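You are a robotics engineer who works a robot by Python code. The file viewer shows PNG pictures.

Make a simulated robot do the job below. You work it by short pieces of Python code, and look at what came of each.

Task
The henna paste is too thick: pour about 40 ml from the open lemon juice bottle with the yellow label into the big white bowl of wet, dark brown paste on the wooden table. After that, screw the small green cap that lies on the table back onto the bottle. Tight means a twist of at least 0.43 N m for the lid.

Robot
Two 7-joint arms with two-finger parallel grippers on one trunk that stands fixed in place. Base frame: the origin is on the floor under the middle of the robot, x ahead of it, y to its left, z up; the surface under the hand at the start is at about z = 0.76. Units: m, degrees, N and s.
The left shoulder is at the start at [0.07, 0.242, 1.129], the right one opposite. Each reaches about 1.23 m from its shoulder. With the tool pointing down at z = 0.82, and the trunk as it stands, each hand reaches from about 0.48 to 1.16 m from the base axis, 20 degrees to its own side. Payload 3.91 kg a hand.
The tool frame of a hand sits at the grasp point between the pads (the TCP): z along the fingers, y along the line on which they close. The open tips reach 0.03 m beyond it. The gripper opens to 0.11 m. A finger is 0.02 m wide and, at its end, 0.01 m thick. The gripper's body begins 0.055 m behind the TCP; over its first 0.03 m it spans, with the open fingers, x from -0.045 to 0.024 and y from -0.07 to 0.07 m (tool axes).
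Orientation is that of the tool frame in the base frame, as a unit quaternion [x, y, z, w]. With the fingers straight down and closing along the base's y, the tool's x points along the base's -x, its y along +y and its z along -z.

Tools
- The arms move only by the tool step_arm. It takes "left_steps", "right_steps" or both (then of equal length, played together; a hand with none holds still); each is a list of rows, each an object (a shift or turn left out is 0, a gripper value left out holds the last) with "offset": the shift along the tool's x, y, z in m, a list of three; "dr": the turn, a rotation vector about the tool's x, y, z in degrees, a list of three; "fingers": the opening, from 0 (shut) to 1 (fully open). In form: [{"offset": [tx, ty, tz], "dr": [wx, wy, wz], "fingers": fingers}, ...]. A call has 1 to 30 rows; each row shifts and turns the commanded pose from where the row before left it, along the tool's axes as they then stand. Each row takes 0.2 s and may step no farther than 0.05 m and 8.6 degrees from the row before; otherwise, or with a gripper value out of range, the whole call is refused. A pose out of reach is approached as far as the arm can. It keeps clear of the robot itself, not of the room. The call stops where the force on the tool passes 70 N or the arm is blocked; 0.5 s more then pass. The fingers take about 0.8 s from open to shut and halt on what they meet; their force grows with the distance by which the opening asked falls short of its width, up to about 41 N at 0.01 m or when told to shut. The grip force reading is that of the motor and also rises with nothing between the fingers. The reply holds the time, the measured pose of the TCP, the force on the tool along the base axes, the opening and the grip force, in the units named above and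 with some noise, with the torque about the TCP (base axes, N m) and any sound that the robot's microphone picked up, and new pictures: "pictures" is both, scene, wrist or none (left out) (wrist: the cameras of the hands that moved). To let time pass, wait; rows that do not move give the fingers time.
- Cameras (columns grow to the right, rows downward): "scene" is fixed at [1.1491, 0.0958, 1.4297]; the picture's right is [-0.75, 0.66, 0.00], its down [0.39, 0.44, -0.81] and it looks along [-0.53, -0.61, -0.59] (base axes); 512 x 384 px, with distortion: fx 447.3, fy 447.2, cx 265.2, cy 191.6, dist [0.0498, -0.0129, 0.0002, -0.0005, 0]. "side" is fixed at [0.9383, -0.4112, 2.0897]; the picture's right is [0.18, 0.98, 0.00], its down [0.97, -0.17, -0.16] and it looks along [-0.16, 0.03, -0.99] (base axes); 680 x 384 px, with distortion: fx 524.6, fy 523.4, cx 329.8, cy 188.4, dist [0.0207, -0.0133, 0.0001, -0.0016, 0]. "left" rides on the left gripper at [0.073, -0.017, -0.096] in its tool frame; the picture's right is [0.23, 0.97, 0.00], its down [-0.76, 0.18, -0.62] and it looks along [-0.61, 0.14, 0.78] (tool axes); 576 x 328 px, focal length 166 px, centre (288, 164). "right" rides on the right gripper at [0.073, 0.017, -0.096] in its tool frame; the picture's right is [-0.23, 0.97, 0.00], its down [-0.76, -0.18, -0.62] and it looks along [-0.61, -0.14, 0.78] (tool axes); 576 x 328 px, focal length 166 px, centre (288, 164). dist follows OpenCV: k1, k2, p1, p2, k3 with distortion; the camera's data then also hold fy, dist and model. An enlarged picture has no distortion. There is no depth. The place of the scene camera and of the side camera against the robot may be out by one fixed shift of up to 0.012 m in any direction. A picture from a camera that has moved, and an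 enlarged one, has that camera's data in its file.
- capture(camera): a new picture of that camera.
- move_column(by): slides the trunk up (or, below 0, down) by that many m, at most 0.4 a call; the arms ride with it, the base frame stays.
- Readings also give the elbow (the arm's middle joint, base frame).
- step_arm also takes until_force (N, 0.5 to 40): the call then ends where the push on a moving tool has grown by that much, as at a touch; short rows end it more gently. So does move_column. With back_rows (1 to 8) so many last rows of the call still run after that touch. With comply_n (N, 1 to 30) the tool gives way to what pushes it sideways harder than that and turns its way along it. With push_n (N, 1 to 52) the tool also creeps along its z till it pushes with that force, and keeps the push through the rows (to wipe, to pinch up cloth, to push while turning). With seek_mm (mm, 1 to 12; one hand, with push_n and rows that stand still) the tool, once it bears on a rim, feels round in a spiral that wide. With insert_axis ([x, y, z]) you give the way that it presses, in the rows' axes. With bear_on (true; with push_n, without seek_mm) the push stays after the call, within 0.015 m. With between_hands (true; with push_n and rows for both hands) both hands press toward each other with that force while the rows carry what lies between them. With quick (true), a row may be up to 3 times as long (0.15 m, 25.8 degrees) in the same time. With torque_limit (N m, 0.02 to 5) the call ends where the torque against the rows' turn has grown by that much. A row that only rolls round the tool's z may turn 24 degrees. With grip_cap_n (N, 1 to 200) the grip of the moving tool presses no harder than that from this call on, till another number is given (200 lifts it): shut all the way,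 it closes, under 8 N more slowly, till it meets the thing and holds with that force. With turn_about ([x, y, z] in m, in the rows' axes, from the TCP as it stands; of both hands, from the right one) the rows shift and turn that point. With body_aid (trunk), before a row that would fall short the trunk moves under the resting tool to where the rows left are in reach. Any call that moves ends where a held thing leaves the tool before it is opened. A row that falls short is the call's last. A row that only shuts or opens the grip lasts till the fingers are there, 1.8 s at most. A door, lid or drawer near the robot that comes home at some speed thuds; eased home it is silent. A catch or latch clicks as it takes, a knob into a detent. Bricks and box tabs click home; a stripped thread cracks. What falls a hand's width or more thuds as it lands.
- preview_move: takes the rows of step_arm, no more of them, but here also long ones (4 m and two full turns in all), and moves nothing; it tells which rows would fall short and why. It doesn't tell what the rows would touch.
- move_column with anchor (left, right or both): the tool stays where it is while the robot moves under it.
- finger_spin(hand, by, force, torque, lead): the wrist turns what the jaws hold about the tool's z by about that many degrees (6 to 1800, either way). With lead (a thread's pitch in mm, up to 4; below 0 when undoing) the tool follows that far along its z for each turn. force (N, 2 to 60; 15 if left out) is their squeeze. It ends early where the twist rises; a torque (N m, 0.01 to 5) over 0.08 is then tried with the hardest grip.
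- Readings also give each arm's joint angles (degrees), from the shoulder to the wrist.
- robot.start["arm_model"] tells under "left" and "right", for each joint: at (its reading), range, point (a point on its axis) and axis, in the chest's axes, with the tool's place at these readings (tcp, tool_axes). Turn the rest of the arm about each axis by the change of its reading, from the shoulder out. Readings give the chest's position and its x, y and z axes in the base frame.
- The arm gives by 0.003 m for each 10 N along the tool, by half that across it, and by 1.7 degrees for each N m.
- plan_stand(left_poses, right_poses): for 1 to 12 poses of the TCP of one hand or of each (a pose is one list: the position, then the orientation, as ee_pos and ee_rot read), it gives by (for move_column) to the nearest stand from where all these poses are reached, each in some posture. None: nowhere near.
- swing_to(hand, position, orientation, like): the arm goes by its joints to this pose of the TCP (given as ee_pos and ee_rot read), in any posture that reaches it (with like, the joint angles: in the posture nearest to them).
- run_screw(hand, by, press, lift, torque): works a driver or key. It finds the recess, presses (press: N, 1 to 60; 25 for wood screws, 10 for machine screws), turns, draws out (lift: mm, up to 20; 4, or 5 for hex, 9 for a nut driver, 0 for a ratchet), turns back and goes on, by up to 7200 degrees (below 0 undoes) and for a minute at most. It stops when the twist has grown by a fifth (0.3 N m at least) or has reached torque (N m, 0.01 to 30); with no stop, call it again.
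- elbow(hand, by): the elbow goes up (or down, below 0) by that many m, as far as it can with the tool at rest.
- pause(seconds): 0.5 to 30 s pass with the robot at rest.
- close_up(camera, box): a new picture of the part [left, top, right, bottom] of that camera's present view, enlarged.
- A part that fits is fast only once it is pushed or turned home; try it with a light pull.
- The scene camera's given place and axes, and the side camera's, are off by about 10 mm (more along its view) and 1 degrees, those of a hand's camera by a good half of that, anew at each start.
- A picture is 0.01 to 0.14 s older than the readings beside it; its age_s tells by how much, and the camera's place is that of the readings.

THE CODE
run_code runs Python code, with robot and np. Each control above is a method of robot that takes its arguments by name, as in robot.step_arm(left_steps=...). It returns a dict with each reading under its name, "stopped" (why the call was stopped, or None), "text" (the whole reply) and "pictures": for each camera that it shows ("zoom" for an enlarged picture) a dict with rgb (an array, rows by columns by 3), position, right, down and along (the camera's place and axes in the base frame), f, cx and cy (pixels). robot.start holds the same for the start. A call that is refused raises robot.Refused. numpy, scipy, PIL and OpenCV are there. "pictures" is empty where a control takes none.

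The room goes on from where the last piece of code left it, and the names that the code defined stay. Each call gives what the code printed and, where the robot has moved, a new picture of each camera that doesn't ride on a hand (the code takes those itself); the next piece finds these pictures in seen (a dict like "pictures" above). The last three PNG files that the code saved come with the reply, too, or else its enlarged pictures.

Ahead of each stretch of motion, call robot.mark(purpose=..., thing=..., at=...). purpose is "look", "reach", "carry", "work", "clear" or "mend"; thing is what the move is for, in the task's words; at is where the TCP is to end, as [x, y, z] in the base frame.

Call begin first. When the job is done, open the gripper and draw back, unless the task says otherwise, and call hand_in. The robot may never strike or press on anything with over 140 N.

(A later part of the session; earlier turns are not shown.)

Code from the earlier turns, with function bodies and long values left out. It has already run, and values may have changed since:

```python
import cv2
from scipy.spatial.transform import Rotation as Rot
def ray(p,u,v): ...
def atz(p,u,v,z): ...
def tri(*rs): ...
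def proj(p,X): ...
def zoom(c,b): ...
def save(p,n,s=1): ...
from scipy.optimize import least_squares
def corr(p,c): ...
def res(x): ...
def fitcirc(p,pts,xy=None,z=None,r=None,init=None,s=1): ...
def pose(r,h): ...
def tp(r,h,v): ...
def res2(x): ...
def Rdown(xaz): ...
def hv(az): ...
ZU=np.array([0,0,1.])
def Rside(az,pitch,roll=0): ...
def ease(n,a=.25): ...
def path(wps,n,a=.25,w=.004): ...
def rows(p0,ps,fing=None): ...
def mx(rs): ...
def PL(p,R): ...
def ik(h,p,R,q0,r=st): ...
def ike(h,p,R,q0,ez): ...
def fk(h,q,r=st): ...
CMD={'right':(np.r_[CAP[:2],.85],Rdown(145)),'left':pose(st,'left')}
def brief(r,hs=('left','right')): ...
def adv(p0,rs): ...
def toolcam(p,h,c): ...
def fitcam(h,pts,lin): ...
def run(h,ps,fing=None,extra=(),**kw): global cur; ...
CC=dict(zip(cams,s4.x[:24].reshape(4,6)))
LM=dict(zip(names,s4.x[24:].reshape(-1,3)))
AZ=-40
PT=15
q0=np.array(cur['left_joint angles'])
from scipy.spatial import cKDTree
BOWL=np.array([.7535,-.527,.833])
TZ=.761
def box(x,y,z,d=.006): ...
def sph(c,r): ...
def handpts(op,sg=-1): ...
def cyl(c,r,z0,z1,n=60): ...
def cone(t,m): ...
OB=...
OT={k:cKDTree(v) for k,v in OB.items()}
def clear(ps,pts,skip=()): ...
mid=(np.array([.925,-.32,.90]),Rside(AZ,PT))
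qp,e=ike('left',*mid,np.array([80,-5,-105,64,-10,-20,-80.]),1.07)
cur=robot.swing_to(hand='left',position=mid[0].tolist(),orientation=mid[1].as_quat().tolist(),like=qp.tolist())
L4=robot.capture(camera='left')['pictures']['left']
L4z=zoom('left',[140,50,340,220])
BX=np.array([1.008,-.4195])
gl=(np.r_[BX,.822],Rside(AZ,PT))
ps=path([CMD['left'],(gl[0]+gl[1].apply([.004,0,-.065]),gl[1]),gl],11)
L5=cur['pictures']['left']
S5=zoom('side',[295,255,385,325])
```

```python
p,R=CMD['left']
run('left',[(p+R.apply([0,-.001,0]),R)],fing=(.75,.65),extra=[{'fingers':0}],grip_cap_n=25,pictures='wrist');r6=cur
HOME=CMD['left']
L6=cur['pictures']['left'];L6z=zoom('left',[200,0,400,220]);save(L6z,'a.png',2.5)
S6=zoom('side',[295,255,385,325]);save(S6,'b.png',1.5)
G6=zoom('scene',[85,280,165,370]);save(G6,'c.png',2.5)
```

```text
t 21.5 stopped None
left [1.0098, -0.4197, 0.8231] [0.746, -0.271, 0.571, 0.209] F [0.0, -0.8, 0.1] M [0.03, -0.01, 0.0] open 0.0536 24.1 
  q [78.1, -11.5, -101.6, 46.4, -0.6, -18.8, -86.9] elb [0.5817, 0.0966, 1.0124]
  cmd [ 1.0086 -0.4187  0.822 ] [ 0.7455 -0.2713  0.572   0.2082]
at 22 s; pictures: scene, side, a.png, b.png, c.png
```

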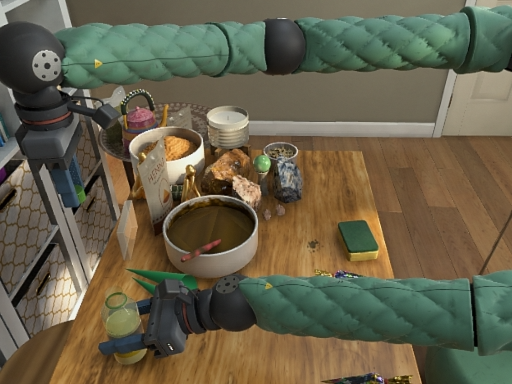

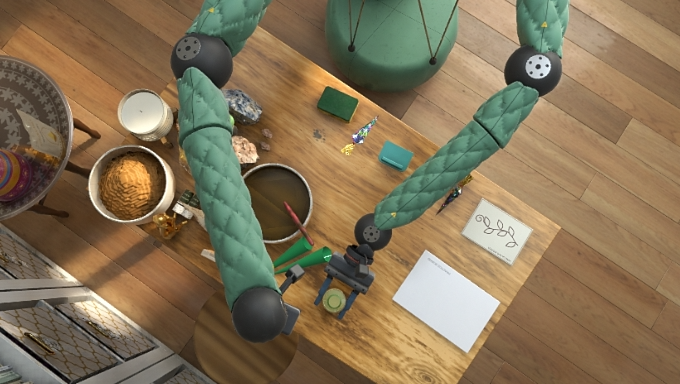

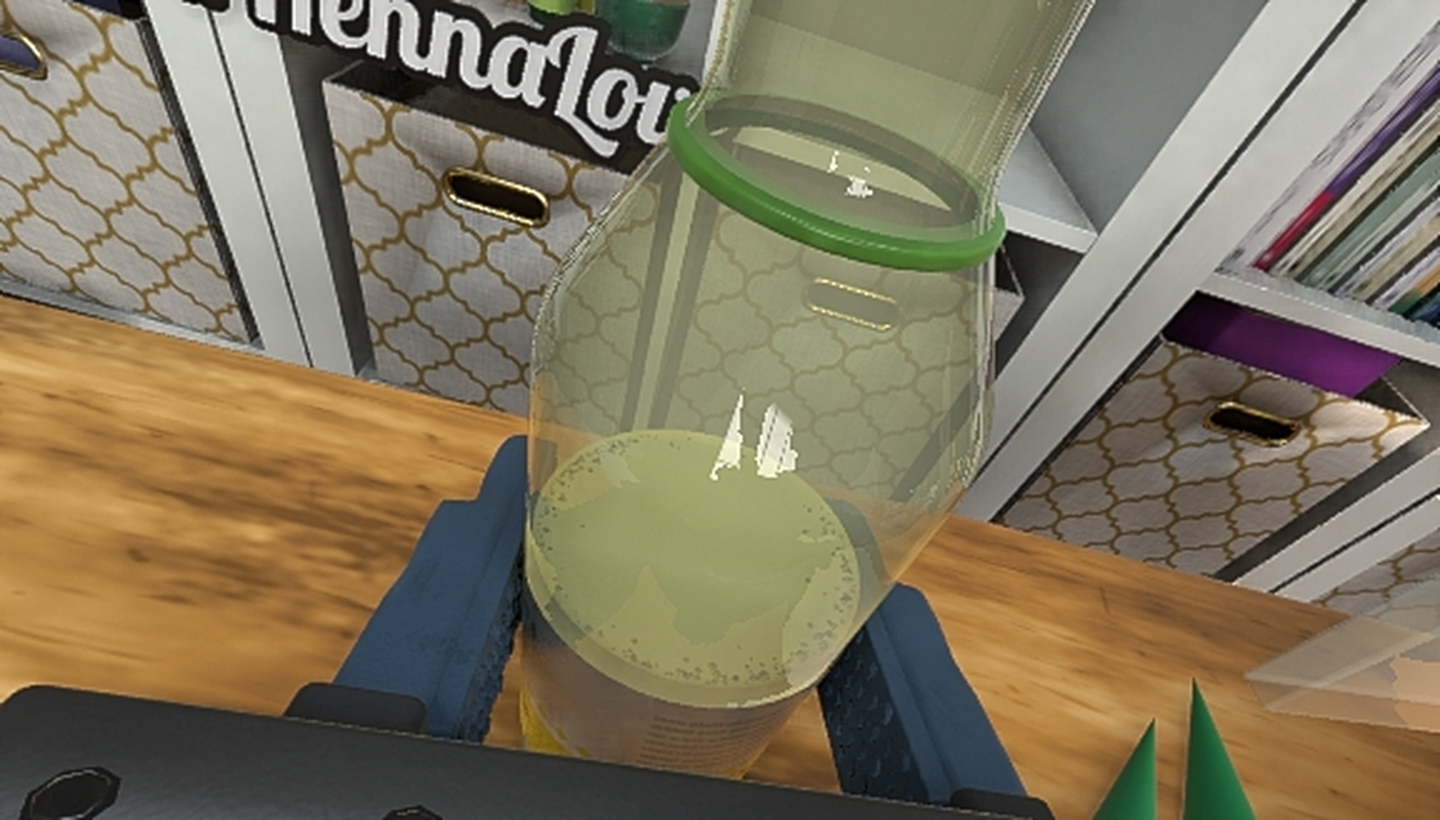

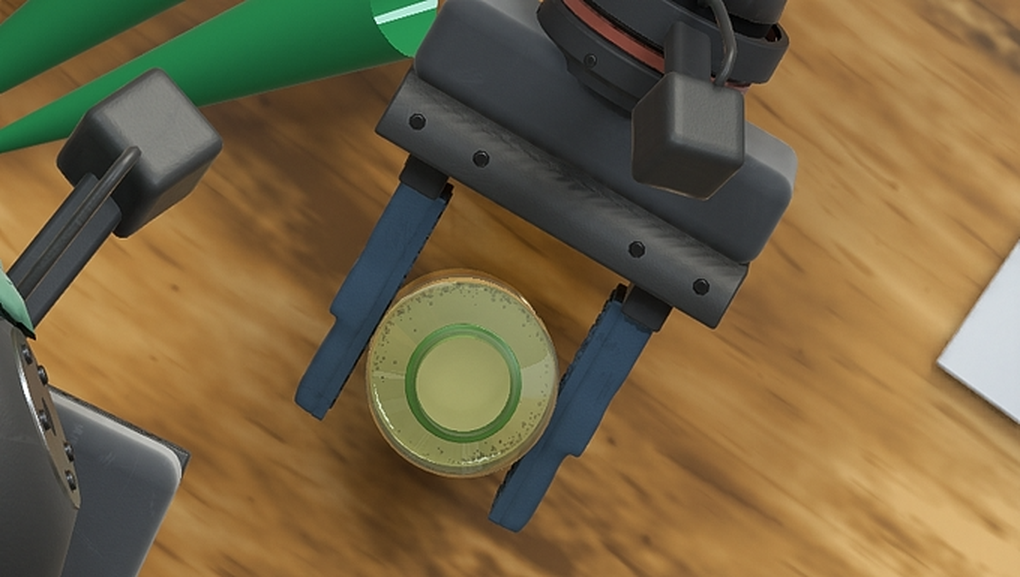

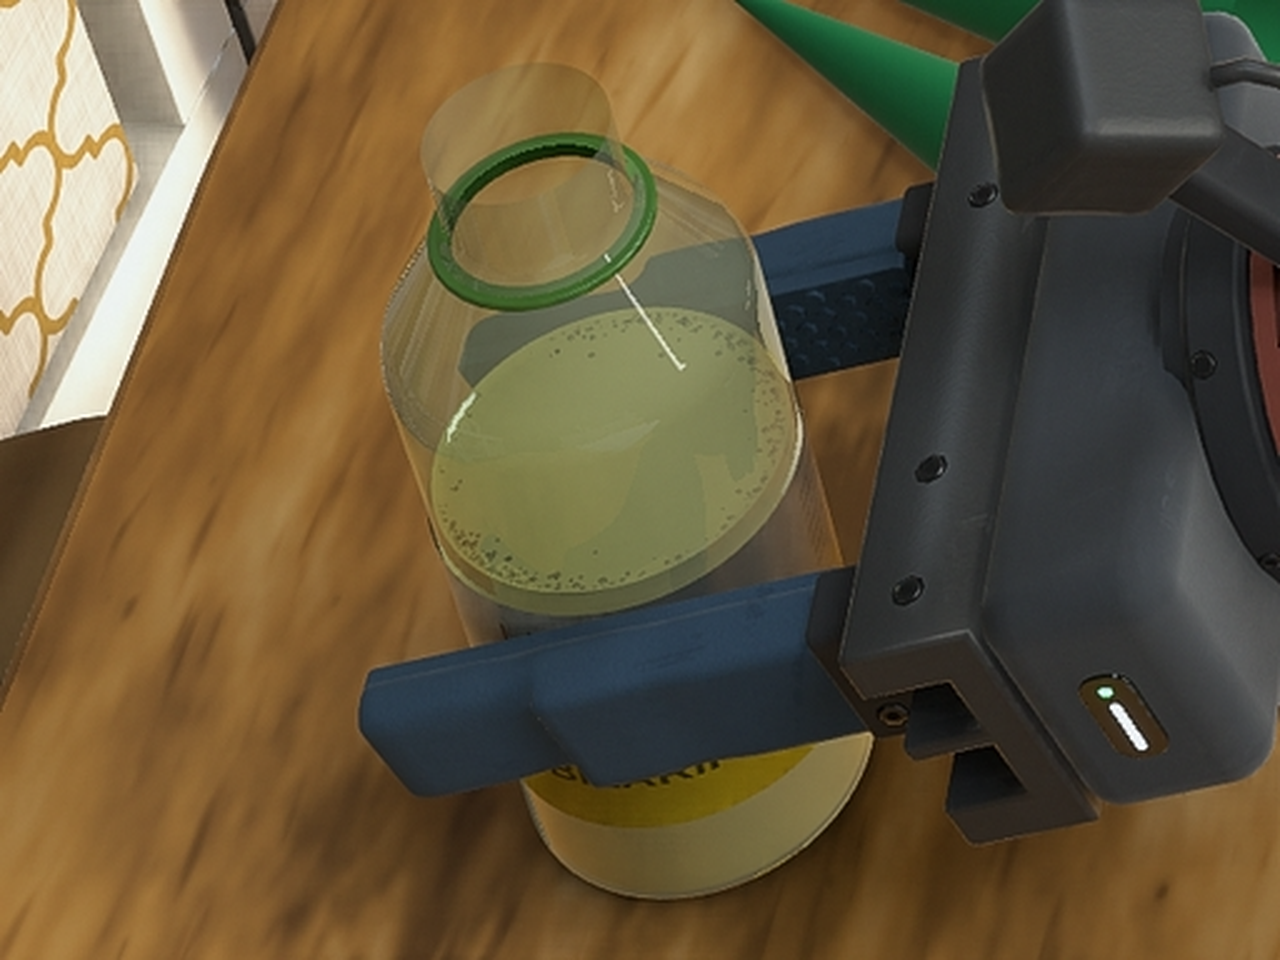

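```python
prof_z=[.0015,.104,.109,.126,.1437];prof_r=[.0257,.0257,.024,.012,.012]
def vol(theta,c,pz=prof_z,pr=prof_r):
    # liquid below plane: z*cos - x*sin <= c  (x toward the pouring side)
    z=np.linspace(pz[0],pz[-1],1500);r=np.interp(z,pz,pr);t=np.radians(theta)
    x0=np.clip((z*np.cos(t)-c)/max(np.sin(t),1e-9)/r,-1,1)
    return np.trapezoid(r*r*(np.arccos(x0)-x0*np.sqrt(1-x0*x0)),z)*1e6
def ret(theta,head=0,pz=prof_z,pr=prof_r):
    t=np.radians(theta);return vol(theta,pz[-1]*np.cos(t)-pr[-1]*np.sin(t)+head,pz,pr)
print('V0',vol(0,.0746),'full',vol(0,.2))
for th in range(64,90,2): print(th,round(ret(th)),round(ret(th,.002)),round(ret(th,0,[.0015,.1437],[.0257,.0257])))
HB=.0615
Rb=HOME[1].inv()*Rot.from_matrix(np.c_[hv(AZ-90),hv(AZ),ZU])   # bottle axes in the tool frame
def b2t(v): return Rb.apply(np.array(v,float)-[0,0,HB])
LIP=b2t([.013,0,.1437])
BP=b2t(np.vstack([cyl([0,0],.027,0,.108),cyl([0,0],.016,.108,.128),cyl([0,0],.013,.128,.144),cyl([0,0],.013,0,0)]))
ALL=np.vstack([handpts(.054),BP])
def lip_pose(lip,th,az=AZ):
    R=Rside(az,PT,th);return np.array(lip)-R.apply(LIP),R
LXY=np.array([.738,-.508])
for th,z in[(55,.945),(62,.93),(70,.915),(76,.903),(82,.893),(88,.885)]:
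    w=lip_pose([*LXY,z],th);print(th,w[0],clear([w],ALL,skip=['bottle']))
```

```text
V0 151.66547372406998 full 248.34239967312382
64 219 225 186
66 215 221 175
68 209 215 163
70 202 209 149
72 193 202 132
74 182 192 114
76 169 180 96
78 153 165 78
80 136 148 61
82 118 131 44
84 100 113 29
86 83 95 16
88 66 78 6
55 [ 0.7861 -0.4507  0.9085] {'bowl': 0.02, 'spoon': 0.026, 'cones': 0.074, 'bag': 0.136, 'rocks': 0.129, 'table': 0.09}
62 [ 0.7886 -0.4477  0.9029] {'bowl': 0.013, 'spoon': 0.019, 'cones': 0.074, 'bag': 0.136, 'rocks': 0.129, 'table': 0.085}
70 [ 0.7905 -0.4454  0.8991] {'bowl': 0.011, 'spoon': 0.015, 'cones': 0.072, 'bag': 0.136, 'rocks': 0.131, 'table': 0.079}
76 [ 0.7913 -0.4445  0.8957] {'bowl': 0.007, 'spoon': 0.012, 'cones': 0.068, 'bag': 0.135, 'rocks': 0.132, 'table': 0.074}
82 [ 0.7915 -0.4443  0.8944] {'bowl': 0.004, 'spoon': 0.012, 'cones': 0.067, 'bag': 0.135, 'rocks': 0.122, 'table': 0.073}
88 [ 0.7911 -0.4447  0.8951] {'bowl': 0.003, 'spoon': 0.012, 'cones': 0.068, 'bag': 0.135, 'rocks': 0.112, 'table': 0.074}
at 22 s; pictures: none, as the robot has not moved
```

```python
def pour_pose(th): return lip_pose([*LXY,np.interp(th,[55,62,70,76,82,88],[.952,.938,.922,.912,.904,.897])],th)
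W=[HOME,(HOME[0]+[-.002,.003,.04],HOME[1]),([.95,-.375,.925],Rside(AZ,PT,8)),([.86,-.385,.935],Rside(AZ,PT,33)),pour_pose(62)]
ps=path(W,24)
rs=rows(CMD['left'],ps);print(mx(rs),clear(ps,ALL,skip=['bottle']),clear(ps[8:],ALL,skip=['bottle']))
print(robot.preview_move(left_steps=rs+rows(ps[-1],[pour_pose(t) for t in(68,74,80,86,92)]))['text'])
for p,R in ps[:8]: print(p,np.degrees((R*HOME[1].inv()).as_rotvec()))
```

```text
(24, np.float64(0.0211), np.float64(4.89)) {'bowl': 0.021, 'spoon': 0.026, 'cones': 0.023, 'bag': 0.136, 'rocks': 0.133, 'table': 0.002} {'bowl': 0.021, 'spoon': 0.026, 'cones': 0.074, 'bag': 0.136, 'rocks': 0.133, 'table': 0.093}
every row is in reach
[ 1.0086 -0.4187  0.8245] [-0.0011  0.0009 -0.    ]
[ 1.0085 -0.4185  0.8319] [-0.014   0.0117  0.    ]
[ 1.0081 -0.4178  0.8433] [-0.0435  0.0365 -0.    ]
[ 1.0071 -0.4164  0.8568] [-0.038   0.0319  0.    ]
[ 1.0048 -0.4134  0.8707] [ 0.1394 -0.117   0.    ]
[ 0.9976 -0.4054  0.8858] [ 0.6248 -0.5243 -0.    ]
[ 0.9866 -0.3947  0.9002] [ 1.483  -1.2444 -0.    ]
[ 0.9734 -0.3842  0.9126] [ 2.7719 -2.3259 -0.    ]
at 22 s; pictures: scene, side
```

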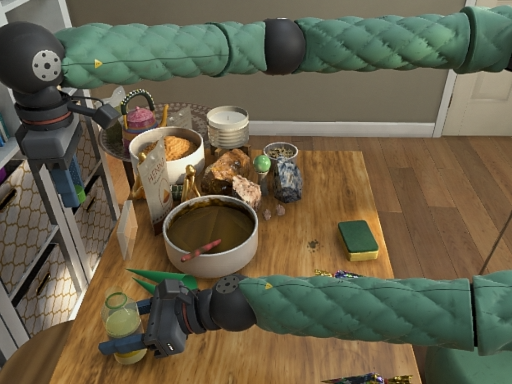

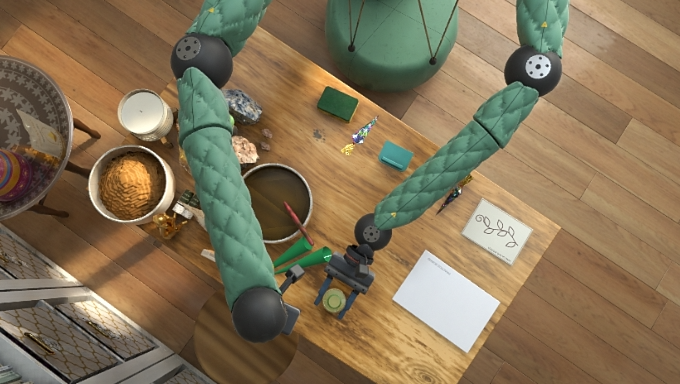

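```python
robot.mark(purpose='carry',thing='lemon juice bottle',at=ps[-1][0].tolist())
run('left',ps)
def tilt(r): return float(np.degrees(np.arccos((pose(r,'left')[1]*Rb).apply(ZU)[2])))
w=robot.pause(seconds=3);print(w['text']);print(tilt(w));W0=[w]
def look(pre=''):
    global Lw,Sw,Gw
    Lw=robot.capture(camera='left')['pictures']['left'];save(Lw,'a.png',2)
    Sw=zoom('side',[220,140,370,260]);save(Sw,'b.png',1.5)
    Gw=zoom('scene',[150,160,290,290]);save(Gw,'c.png',2.5)
look()
```

```text
t 26.7 stopped None
left [0.7884, -0.4479, 0.9108] [0.533, -0.526, 0.63, -0.205] F [1.4, 0.4, -2.1] M [-0.02, -0.03, -0.03] open 0.0536 24.5 
  q [95.3, -12.5, -116.3, 83.1, 4.0, -65.3, -126.4] elb [0.5909, 0.0934, 1.1604]
  cmd [ 0.7886 -0.4477  0.9109] [ 0.5318 -0.5272  0.6301 -0.2055]
time_s: 29.7
left_ee_pos: [0.7884, -0.4478, 0.9109]
left_ee_rot: [0.533, -0.526, 0.63, -0.205]
left_wrist_force: [0.1, 0.3, -2.0]
left_mean force: [0.13, 0.02, -1.97]
left_moment: [-0.03, 0.02, -0.01]
left_opening: 0.0536
left_grasp_force: 24.6
left_joint angles: [95.3, -12.5, -116.3, 83.1, 4.0, -65.3, -126.3]
left_elbow: [0.5884, 0.0949, 1.1652]
right_ee_pos: [0.9885, -0.5396, 1.0397]
right_ee_rot: [0.3, 0.954, -0.001, -0.003]
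right_wrist_force: [-0.4, 0.6, 0.3]
right_mean force: [-0.06, -0.06, -0.07]
right_moment: [-0.03, -0.01, -0.02]
right_opening: 0.0303
right_grasp_force: 23.4
right_joint angles: [89.3, 42.9, -72.6, 54.7, -100.8, 103.1, -134.7]
right_elbow: [0.4907, -0.5857, 1.1349]
trunk travel left (down, up): [-0.574, 0.366]
chest position: [0.0132, -0.0072, 1.1291]
chest axes: [[0.9999, 0.0001, -0.0115], [0.0, 1.0, 0.0057], [0.0115, -0.0057, 0.9999]]
61.83152703969127
at 30 s; pictures: scene, side, a.png, b.png, c.png
```

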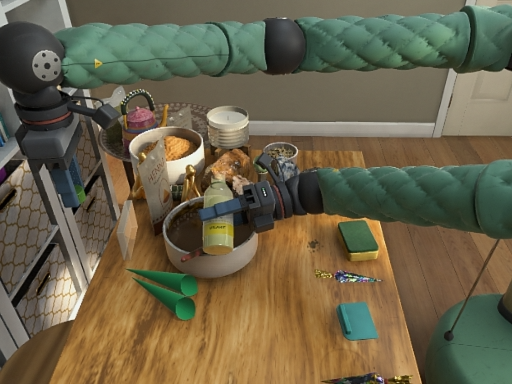

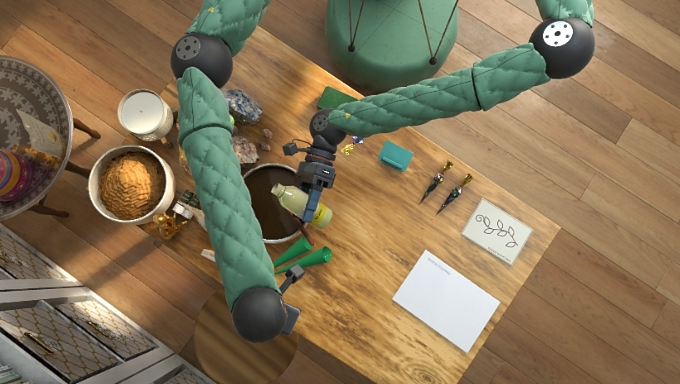

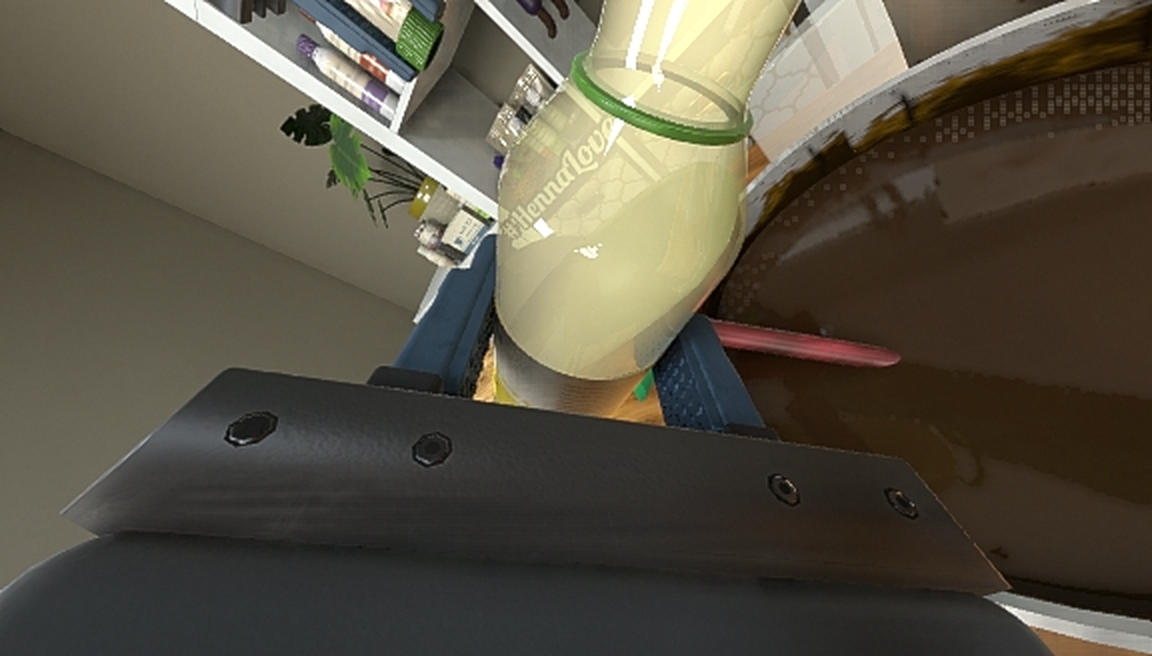

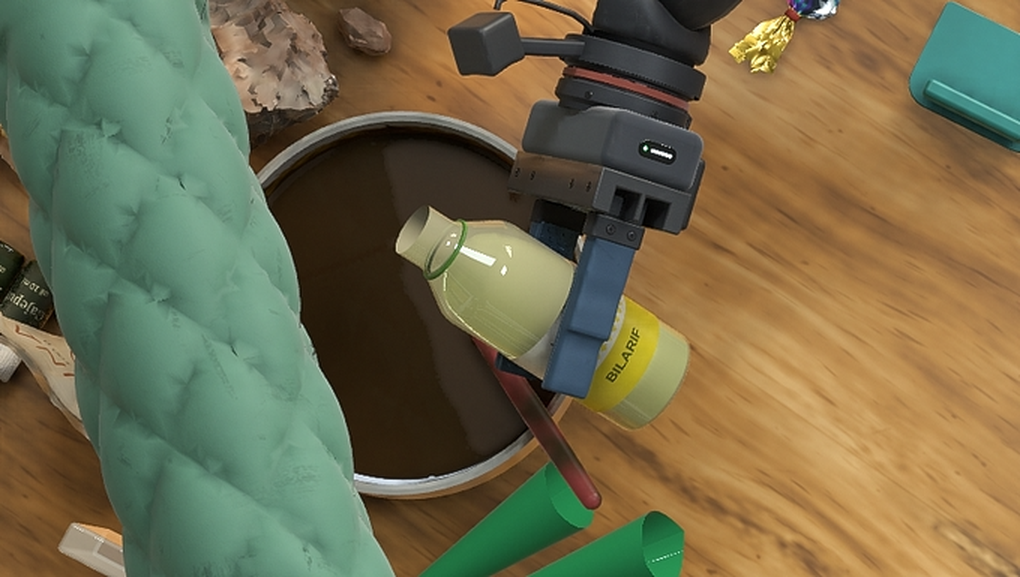

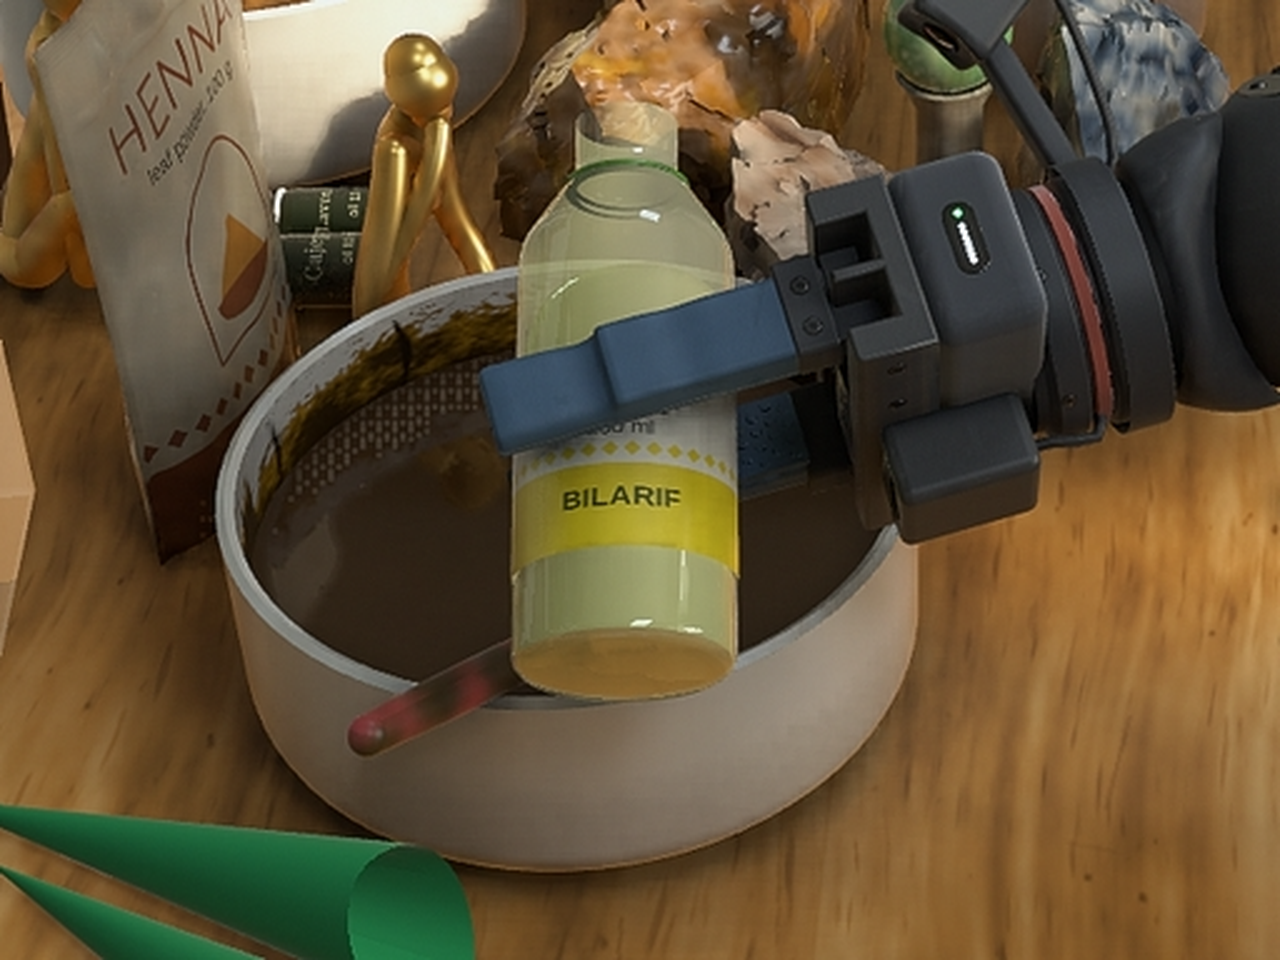

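```python
w=robot.pause(seconds=12);print(w['left_mean force'],w['right_mean force']);W0.append(w)
# left camera in the bottle frame, fitted on the upright picture
def botcam(p,c):
    q=toolcam(p,'left',c);Ri=Rb.inv()
    q['position']=Ri.apply(q['position'])+[0,0,HB]
    for k in('right','down','along'): q[k]=Ri.apply(q[k])
    return q
def circ(r,z,n=200):
    a=np.linspace(0,2*np.pi,n);return np.c_[r*np.cos(a),r*np.sin(a),np.full(n,z)]
cons=[(.0257,.0746,[(533,515),(560,463),(610,436),(665,429),(810,487),(850,540),(859,585),(840,640),(790,677),(730,686),(660,672),(590,628),(548,572)]),
(.0271,.0712,[(530,585),(570,645),(640,691),(720,708),(790,697)]),
(.0146,.1253,[(715,178),(770,212),(840,238),(910,254),(965,250),(770,108),(840,118),(910,146)])]
def f(c):
    q=botcam(L6z,c);r=[]
    for rad,z,pts in cons:
        T=cKDTree(proj(q,circ(rad,z,6000))*2.5);r+=list(T.query(pts)[0]/3)
    return np.r_[r,(c[:3]-CC['left'][:3])/.003,np.degrees(c[3:]-CC['left'][3:])/.6]
o=least_squares(f,CC['left'],x_scale=.01,diff_step=None);LC=o.x;print(o.cost,LC[:3],np.degrees(LC[3:]))
from scipy.optimize import brentq
def surf(th,V):
    c=brentq(lambda c:vol(th,c)-V,-.05,.2);t=np.radians(th)
    z=np.linspace(.0015,.1437,300);r=np.interp(z,prof_z,prof_r);x=(z*np.cos(t)-c)/np.sin(t);m=np.abs(x)<r
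    y=np.sqrt(r[m]**2-x[m]**2);return np.vstack([np.c_[x[m],y,z[m]],np.c_[x[m],-y,z[m]]])
def over(p,q,sets,n,s_=2.5):
    im=cv2.resize(p['rgb'],None,fx=s_,fy=s_,interpolation=cv2.INTER_CUBIC)
    for X,col in sets:
        for u,v in proj(q,X)*s_: cv2.circle(im,(int(round(u)),int(round(v))),1,col,-1)
    save(im,n)
Lz=zoom('left',[200,0,400,220]);save(Lz,'a.png',2.5)
over(Lz,botcam(Lz,LC),[(surf(61.8,151.7)[::2],(255,0,0)),(circ(.0146,.1253,40),(0,0,255))],'b.png')
```

```text
[0.09, 0.05, -1.95] [-0.13, -0.02, -0.05]
8.215531964966388 [-0.0003  0.0014  0.0148] [-0.7777 -0.7387  0.3242]
at 42 s; pictures: scene, side, a.png, b.png
```

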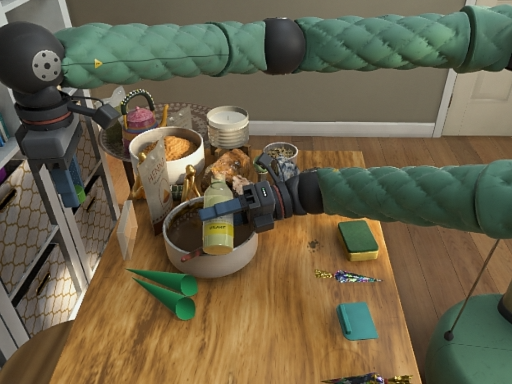

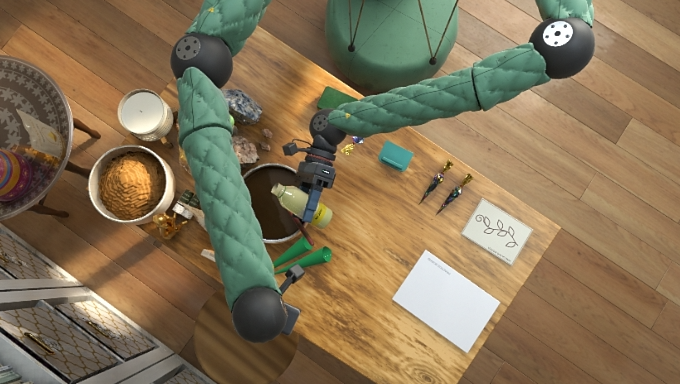

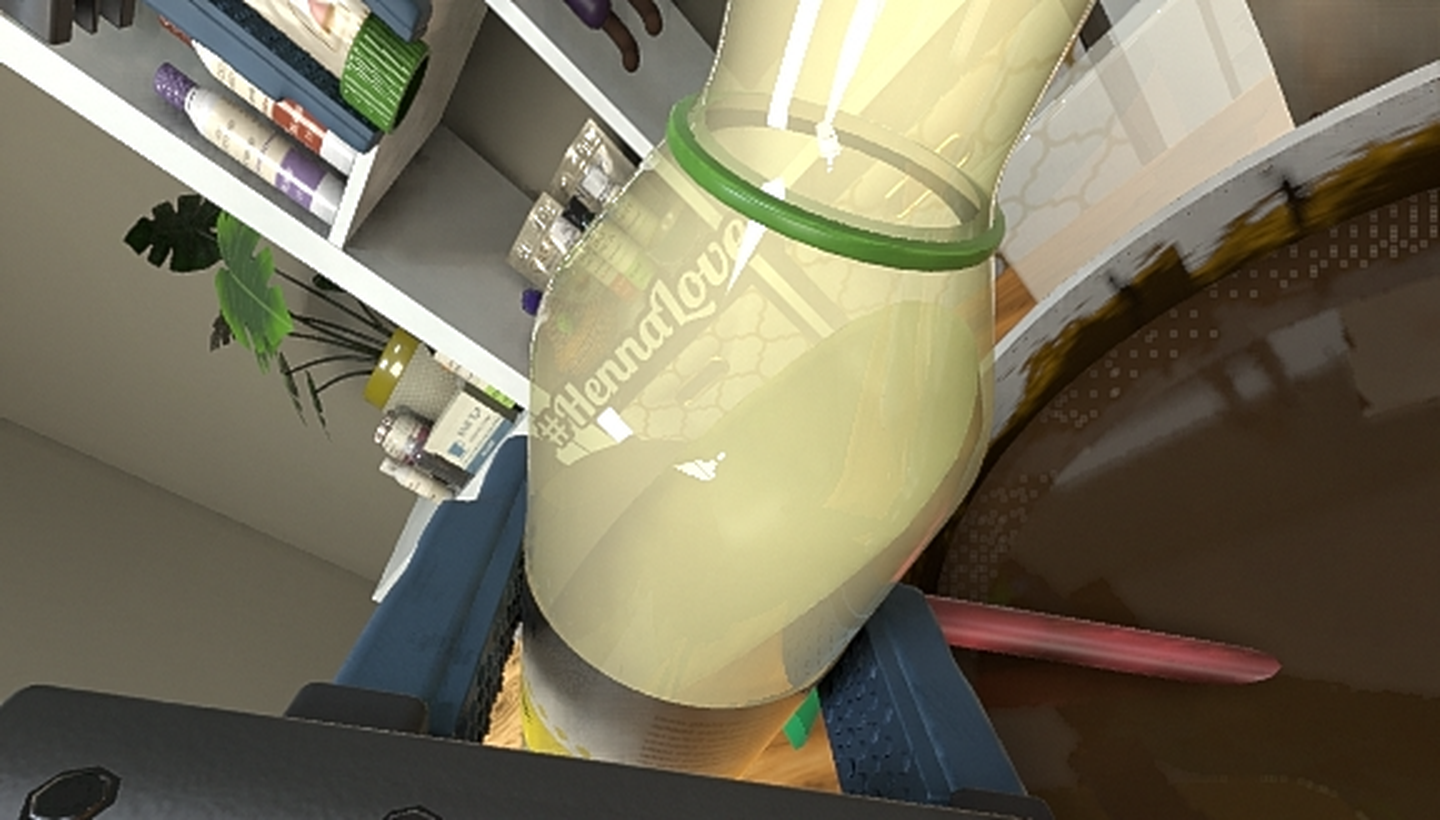

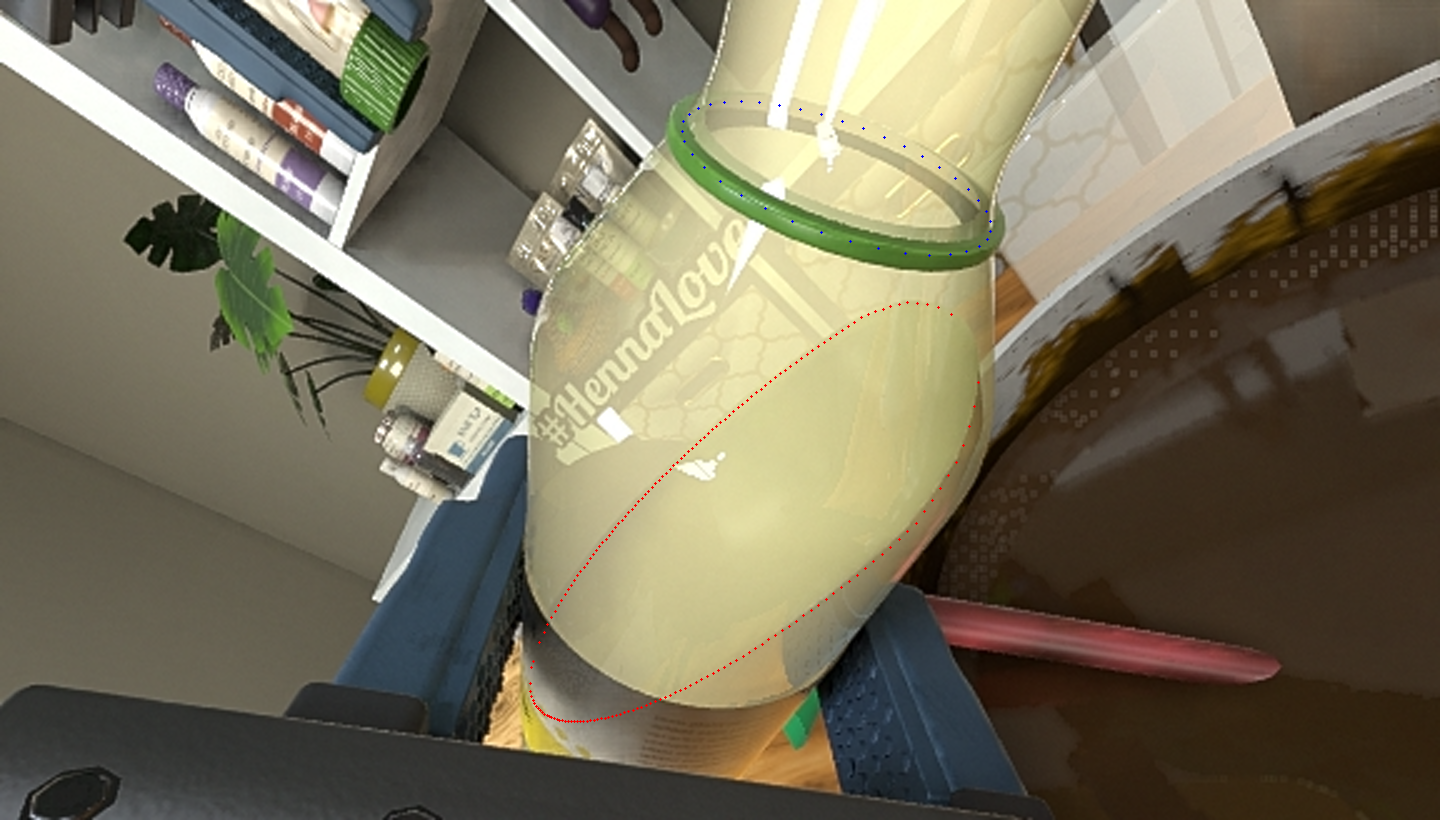

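```python
TH=62
def tilt_to(th,n,**kw):
    global TH
    ps=[pour_pose(TH+(th-TH)*e) for e in ease(n)];TH=th
    run('left',ps,**kw);print('tilt',tilt(cur))
robot.mark(purpose='work',thing='pour lemon juice into the big white bowl',at=pour_pose(83)[0].tolist())
tilt_to(73.5,8)
def look2(th,Vs):
    global Lz,Sw
    Lz=zoom('left',[200,0,480,200]);save(Lz,'a.png',2.5)
    over(Lz,botcam(Lz,LC),[(surf(th,V)[::4],c) for V,c in zip(Vs,[(255,0,0),(0,0,255),(0,0,0),(255,0,255)])],'b.png')
    Sw=zoom('side',[245,165,335,235]);save(Sw,'c.png',1.5)
look2(tilt(cur),[151.7])
```

```text
t 43.7 stopped None
left [0.7909, -0.444, 0.9054] [0.473, -0.56, 0.621, -0.277] F [-0.2, 1.1, -2.3] M [0.01, 0.0, 0.0] open 0.0536 23.9 
  q [95.0, -13.0, -117.5, 82.6, 1.4, -67.5, -135.5] elb [0.5892, 0.0899, 1.1555]
  cmd [ 0.791  -0.4448  0.9053] [ 0.4728 -0.5597  0.6207 -0.2792]
tilt 73.30559193090923
at 44 s; pictures: scene, side, a.png, b.png, c.png
```

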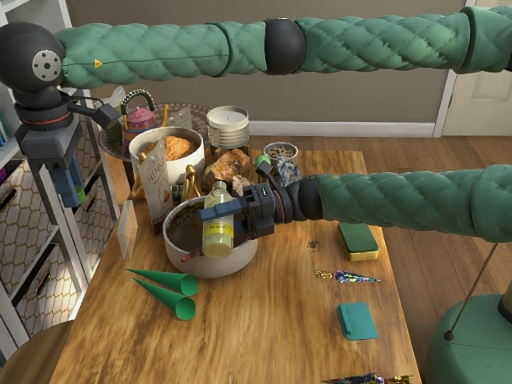

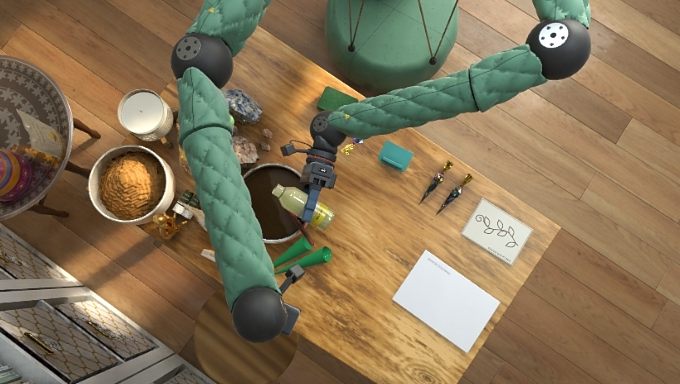

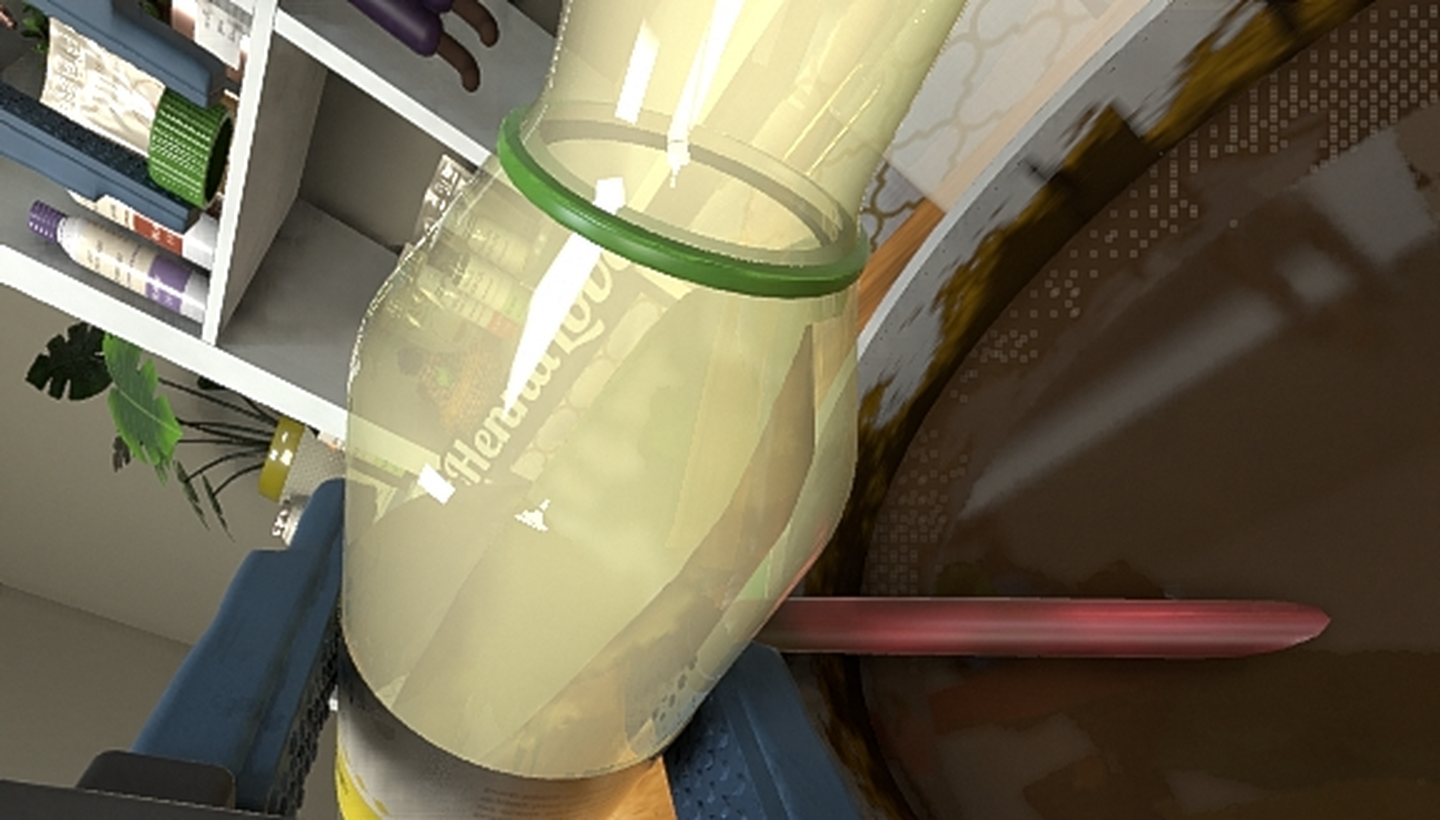

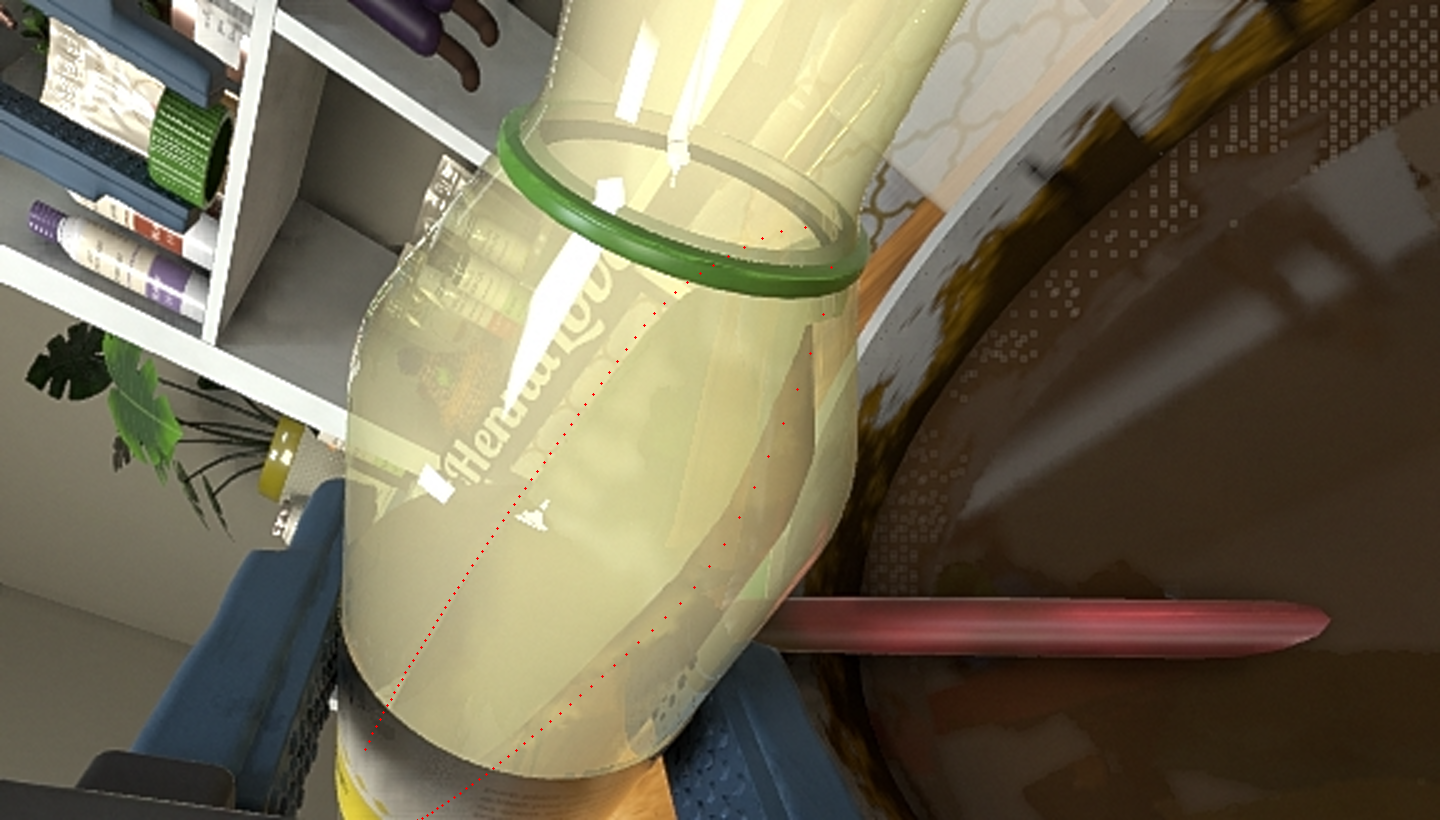

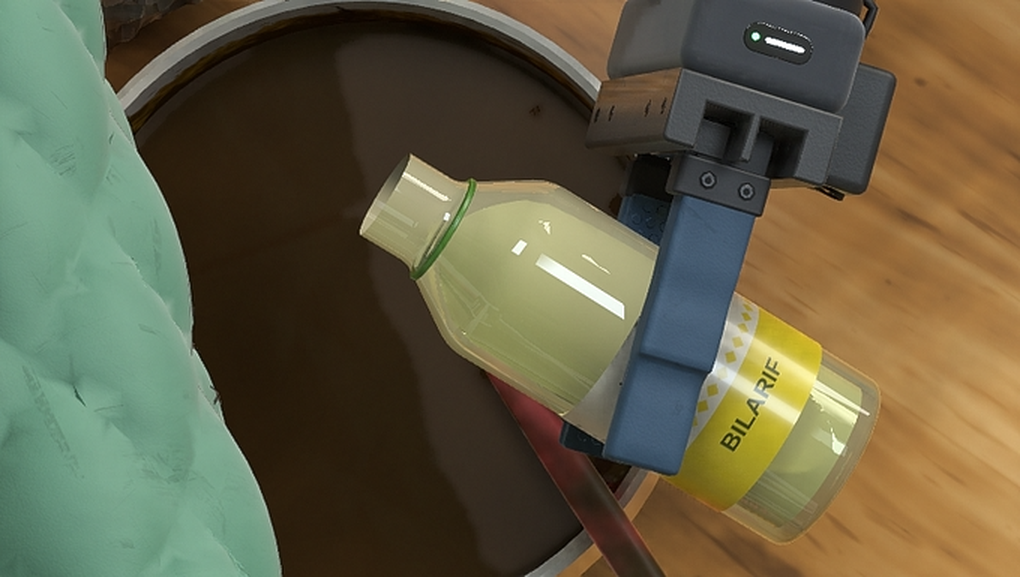

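```python
tilt_to(82.2,9,pictures='both')
save(cur['pictures']['left'],'d.png',2)
for t in(1.5,2.5,10):
    w=robot.pause(seconds=t);print(w['time_s'],w['left_mean force'],w['left_moment'],tilt(w),[k for k in w if 'sound' in k])
cur=w
look2(tilt(cur),[151.7,131.7,111.7])
```

```text
t 46.5 stopped None
left [0.7913, -0.444, 0.906] [0.428, -0.581, 0.608, -0.332] F [0.5, 0.6, -2.5] M [-0.01, 0.0, 0.02] open 0.0536 24.4 
  q [94.1, -13.1, -117.4, 82.1, -1.0, -69.0, -143.4] elb [0.587, 0.0878, 1.1452]
  cmd [ 0.7915 -0.4443  0.9055] [ 0.4249 -0.5805  0.6094 -0.3332]
tilt 81.9196880701696
49.0 [0.01, -0.03, -1.9] [-0.02, 0.01, -0.01] 82.09642541776114 []
51.9 [-0.08, 0.05, -1.95] [0.02, 0.02, 0.03] 81.89363262216416 []
62.3 [0.02, 0.09, -1.72] [0.02, -0.02, 0.01] 81.91322869746183 []
at 62 s; pictures: scene, side, a.png, b.png, c.png
```

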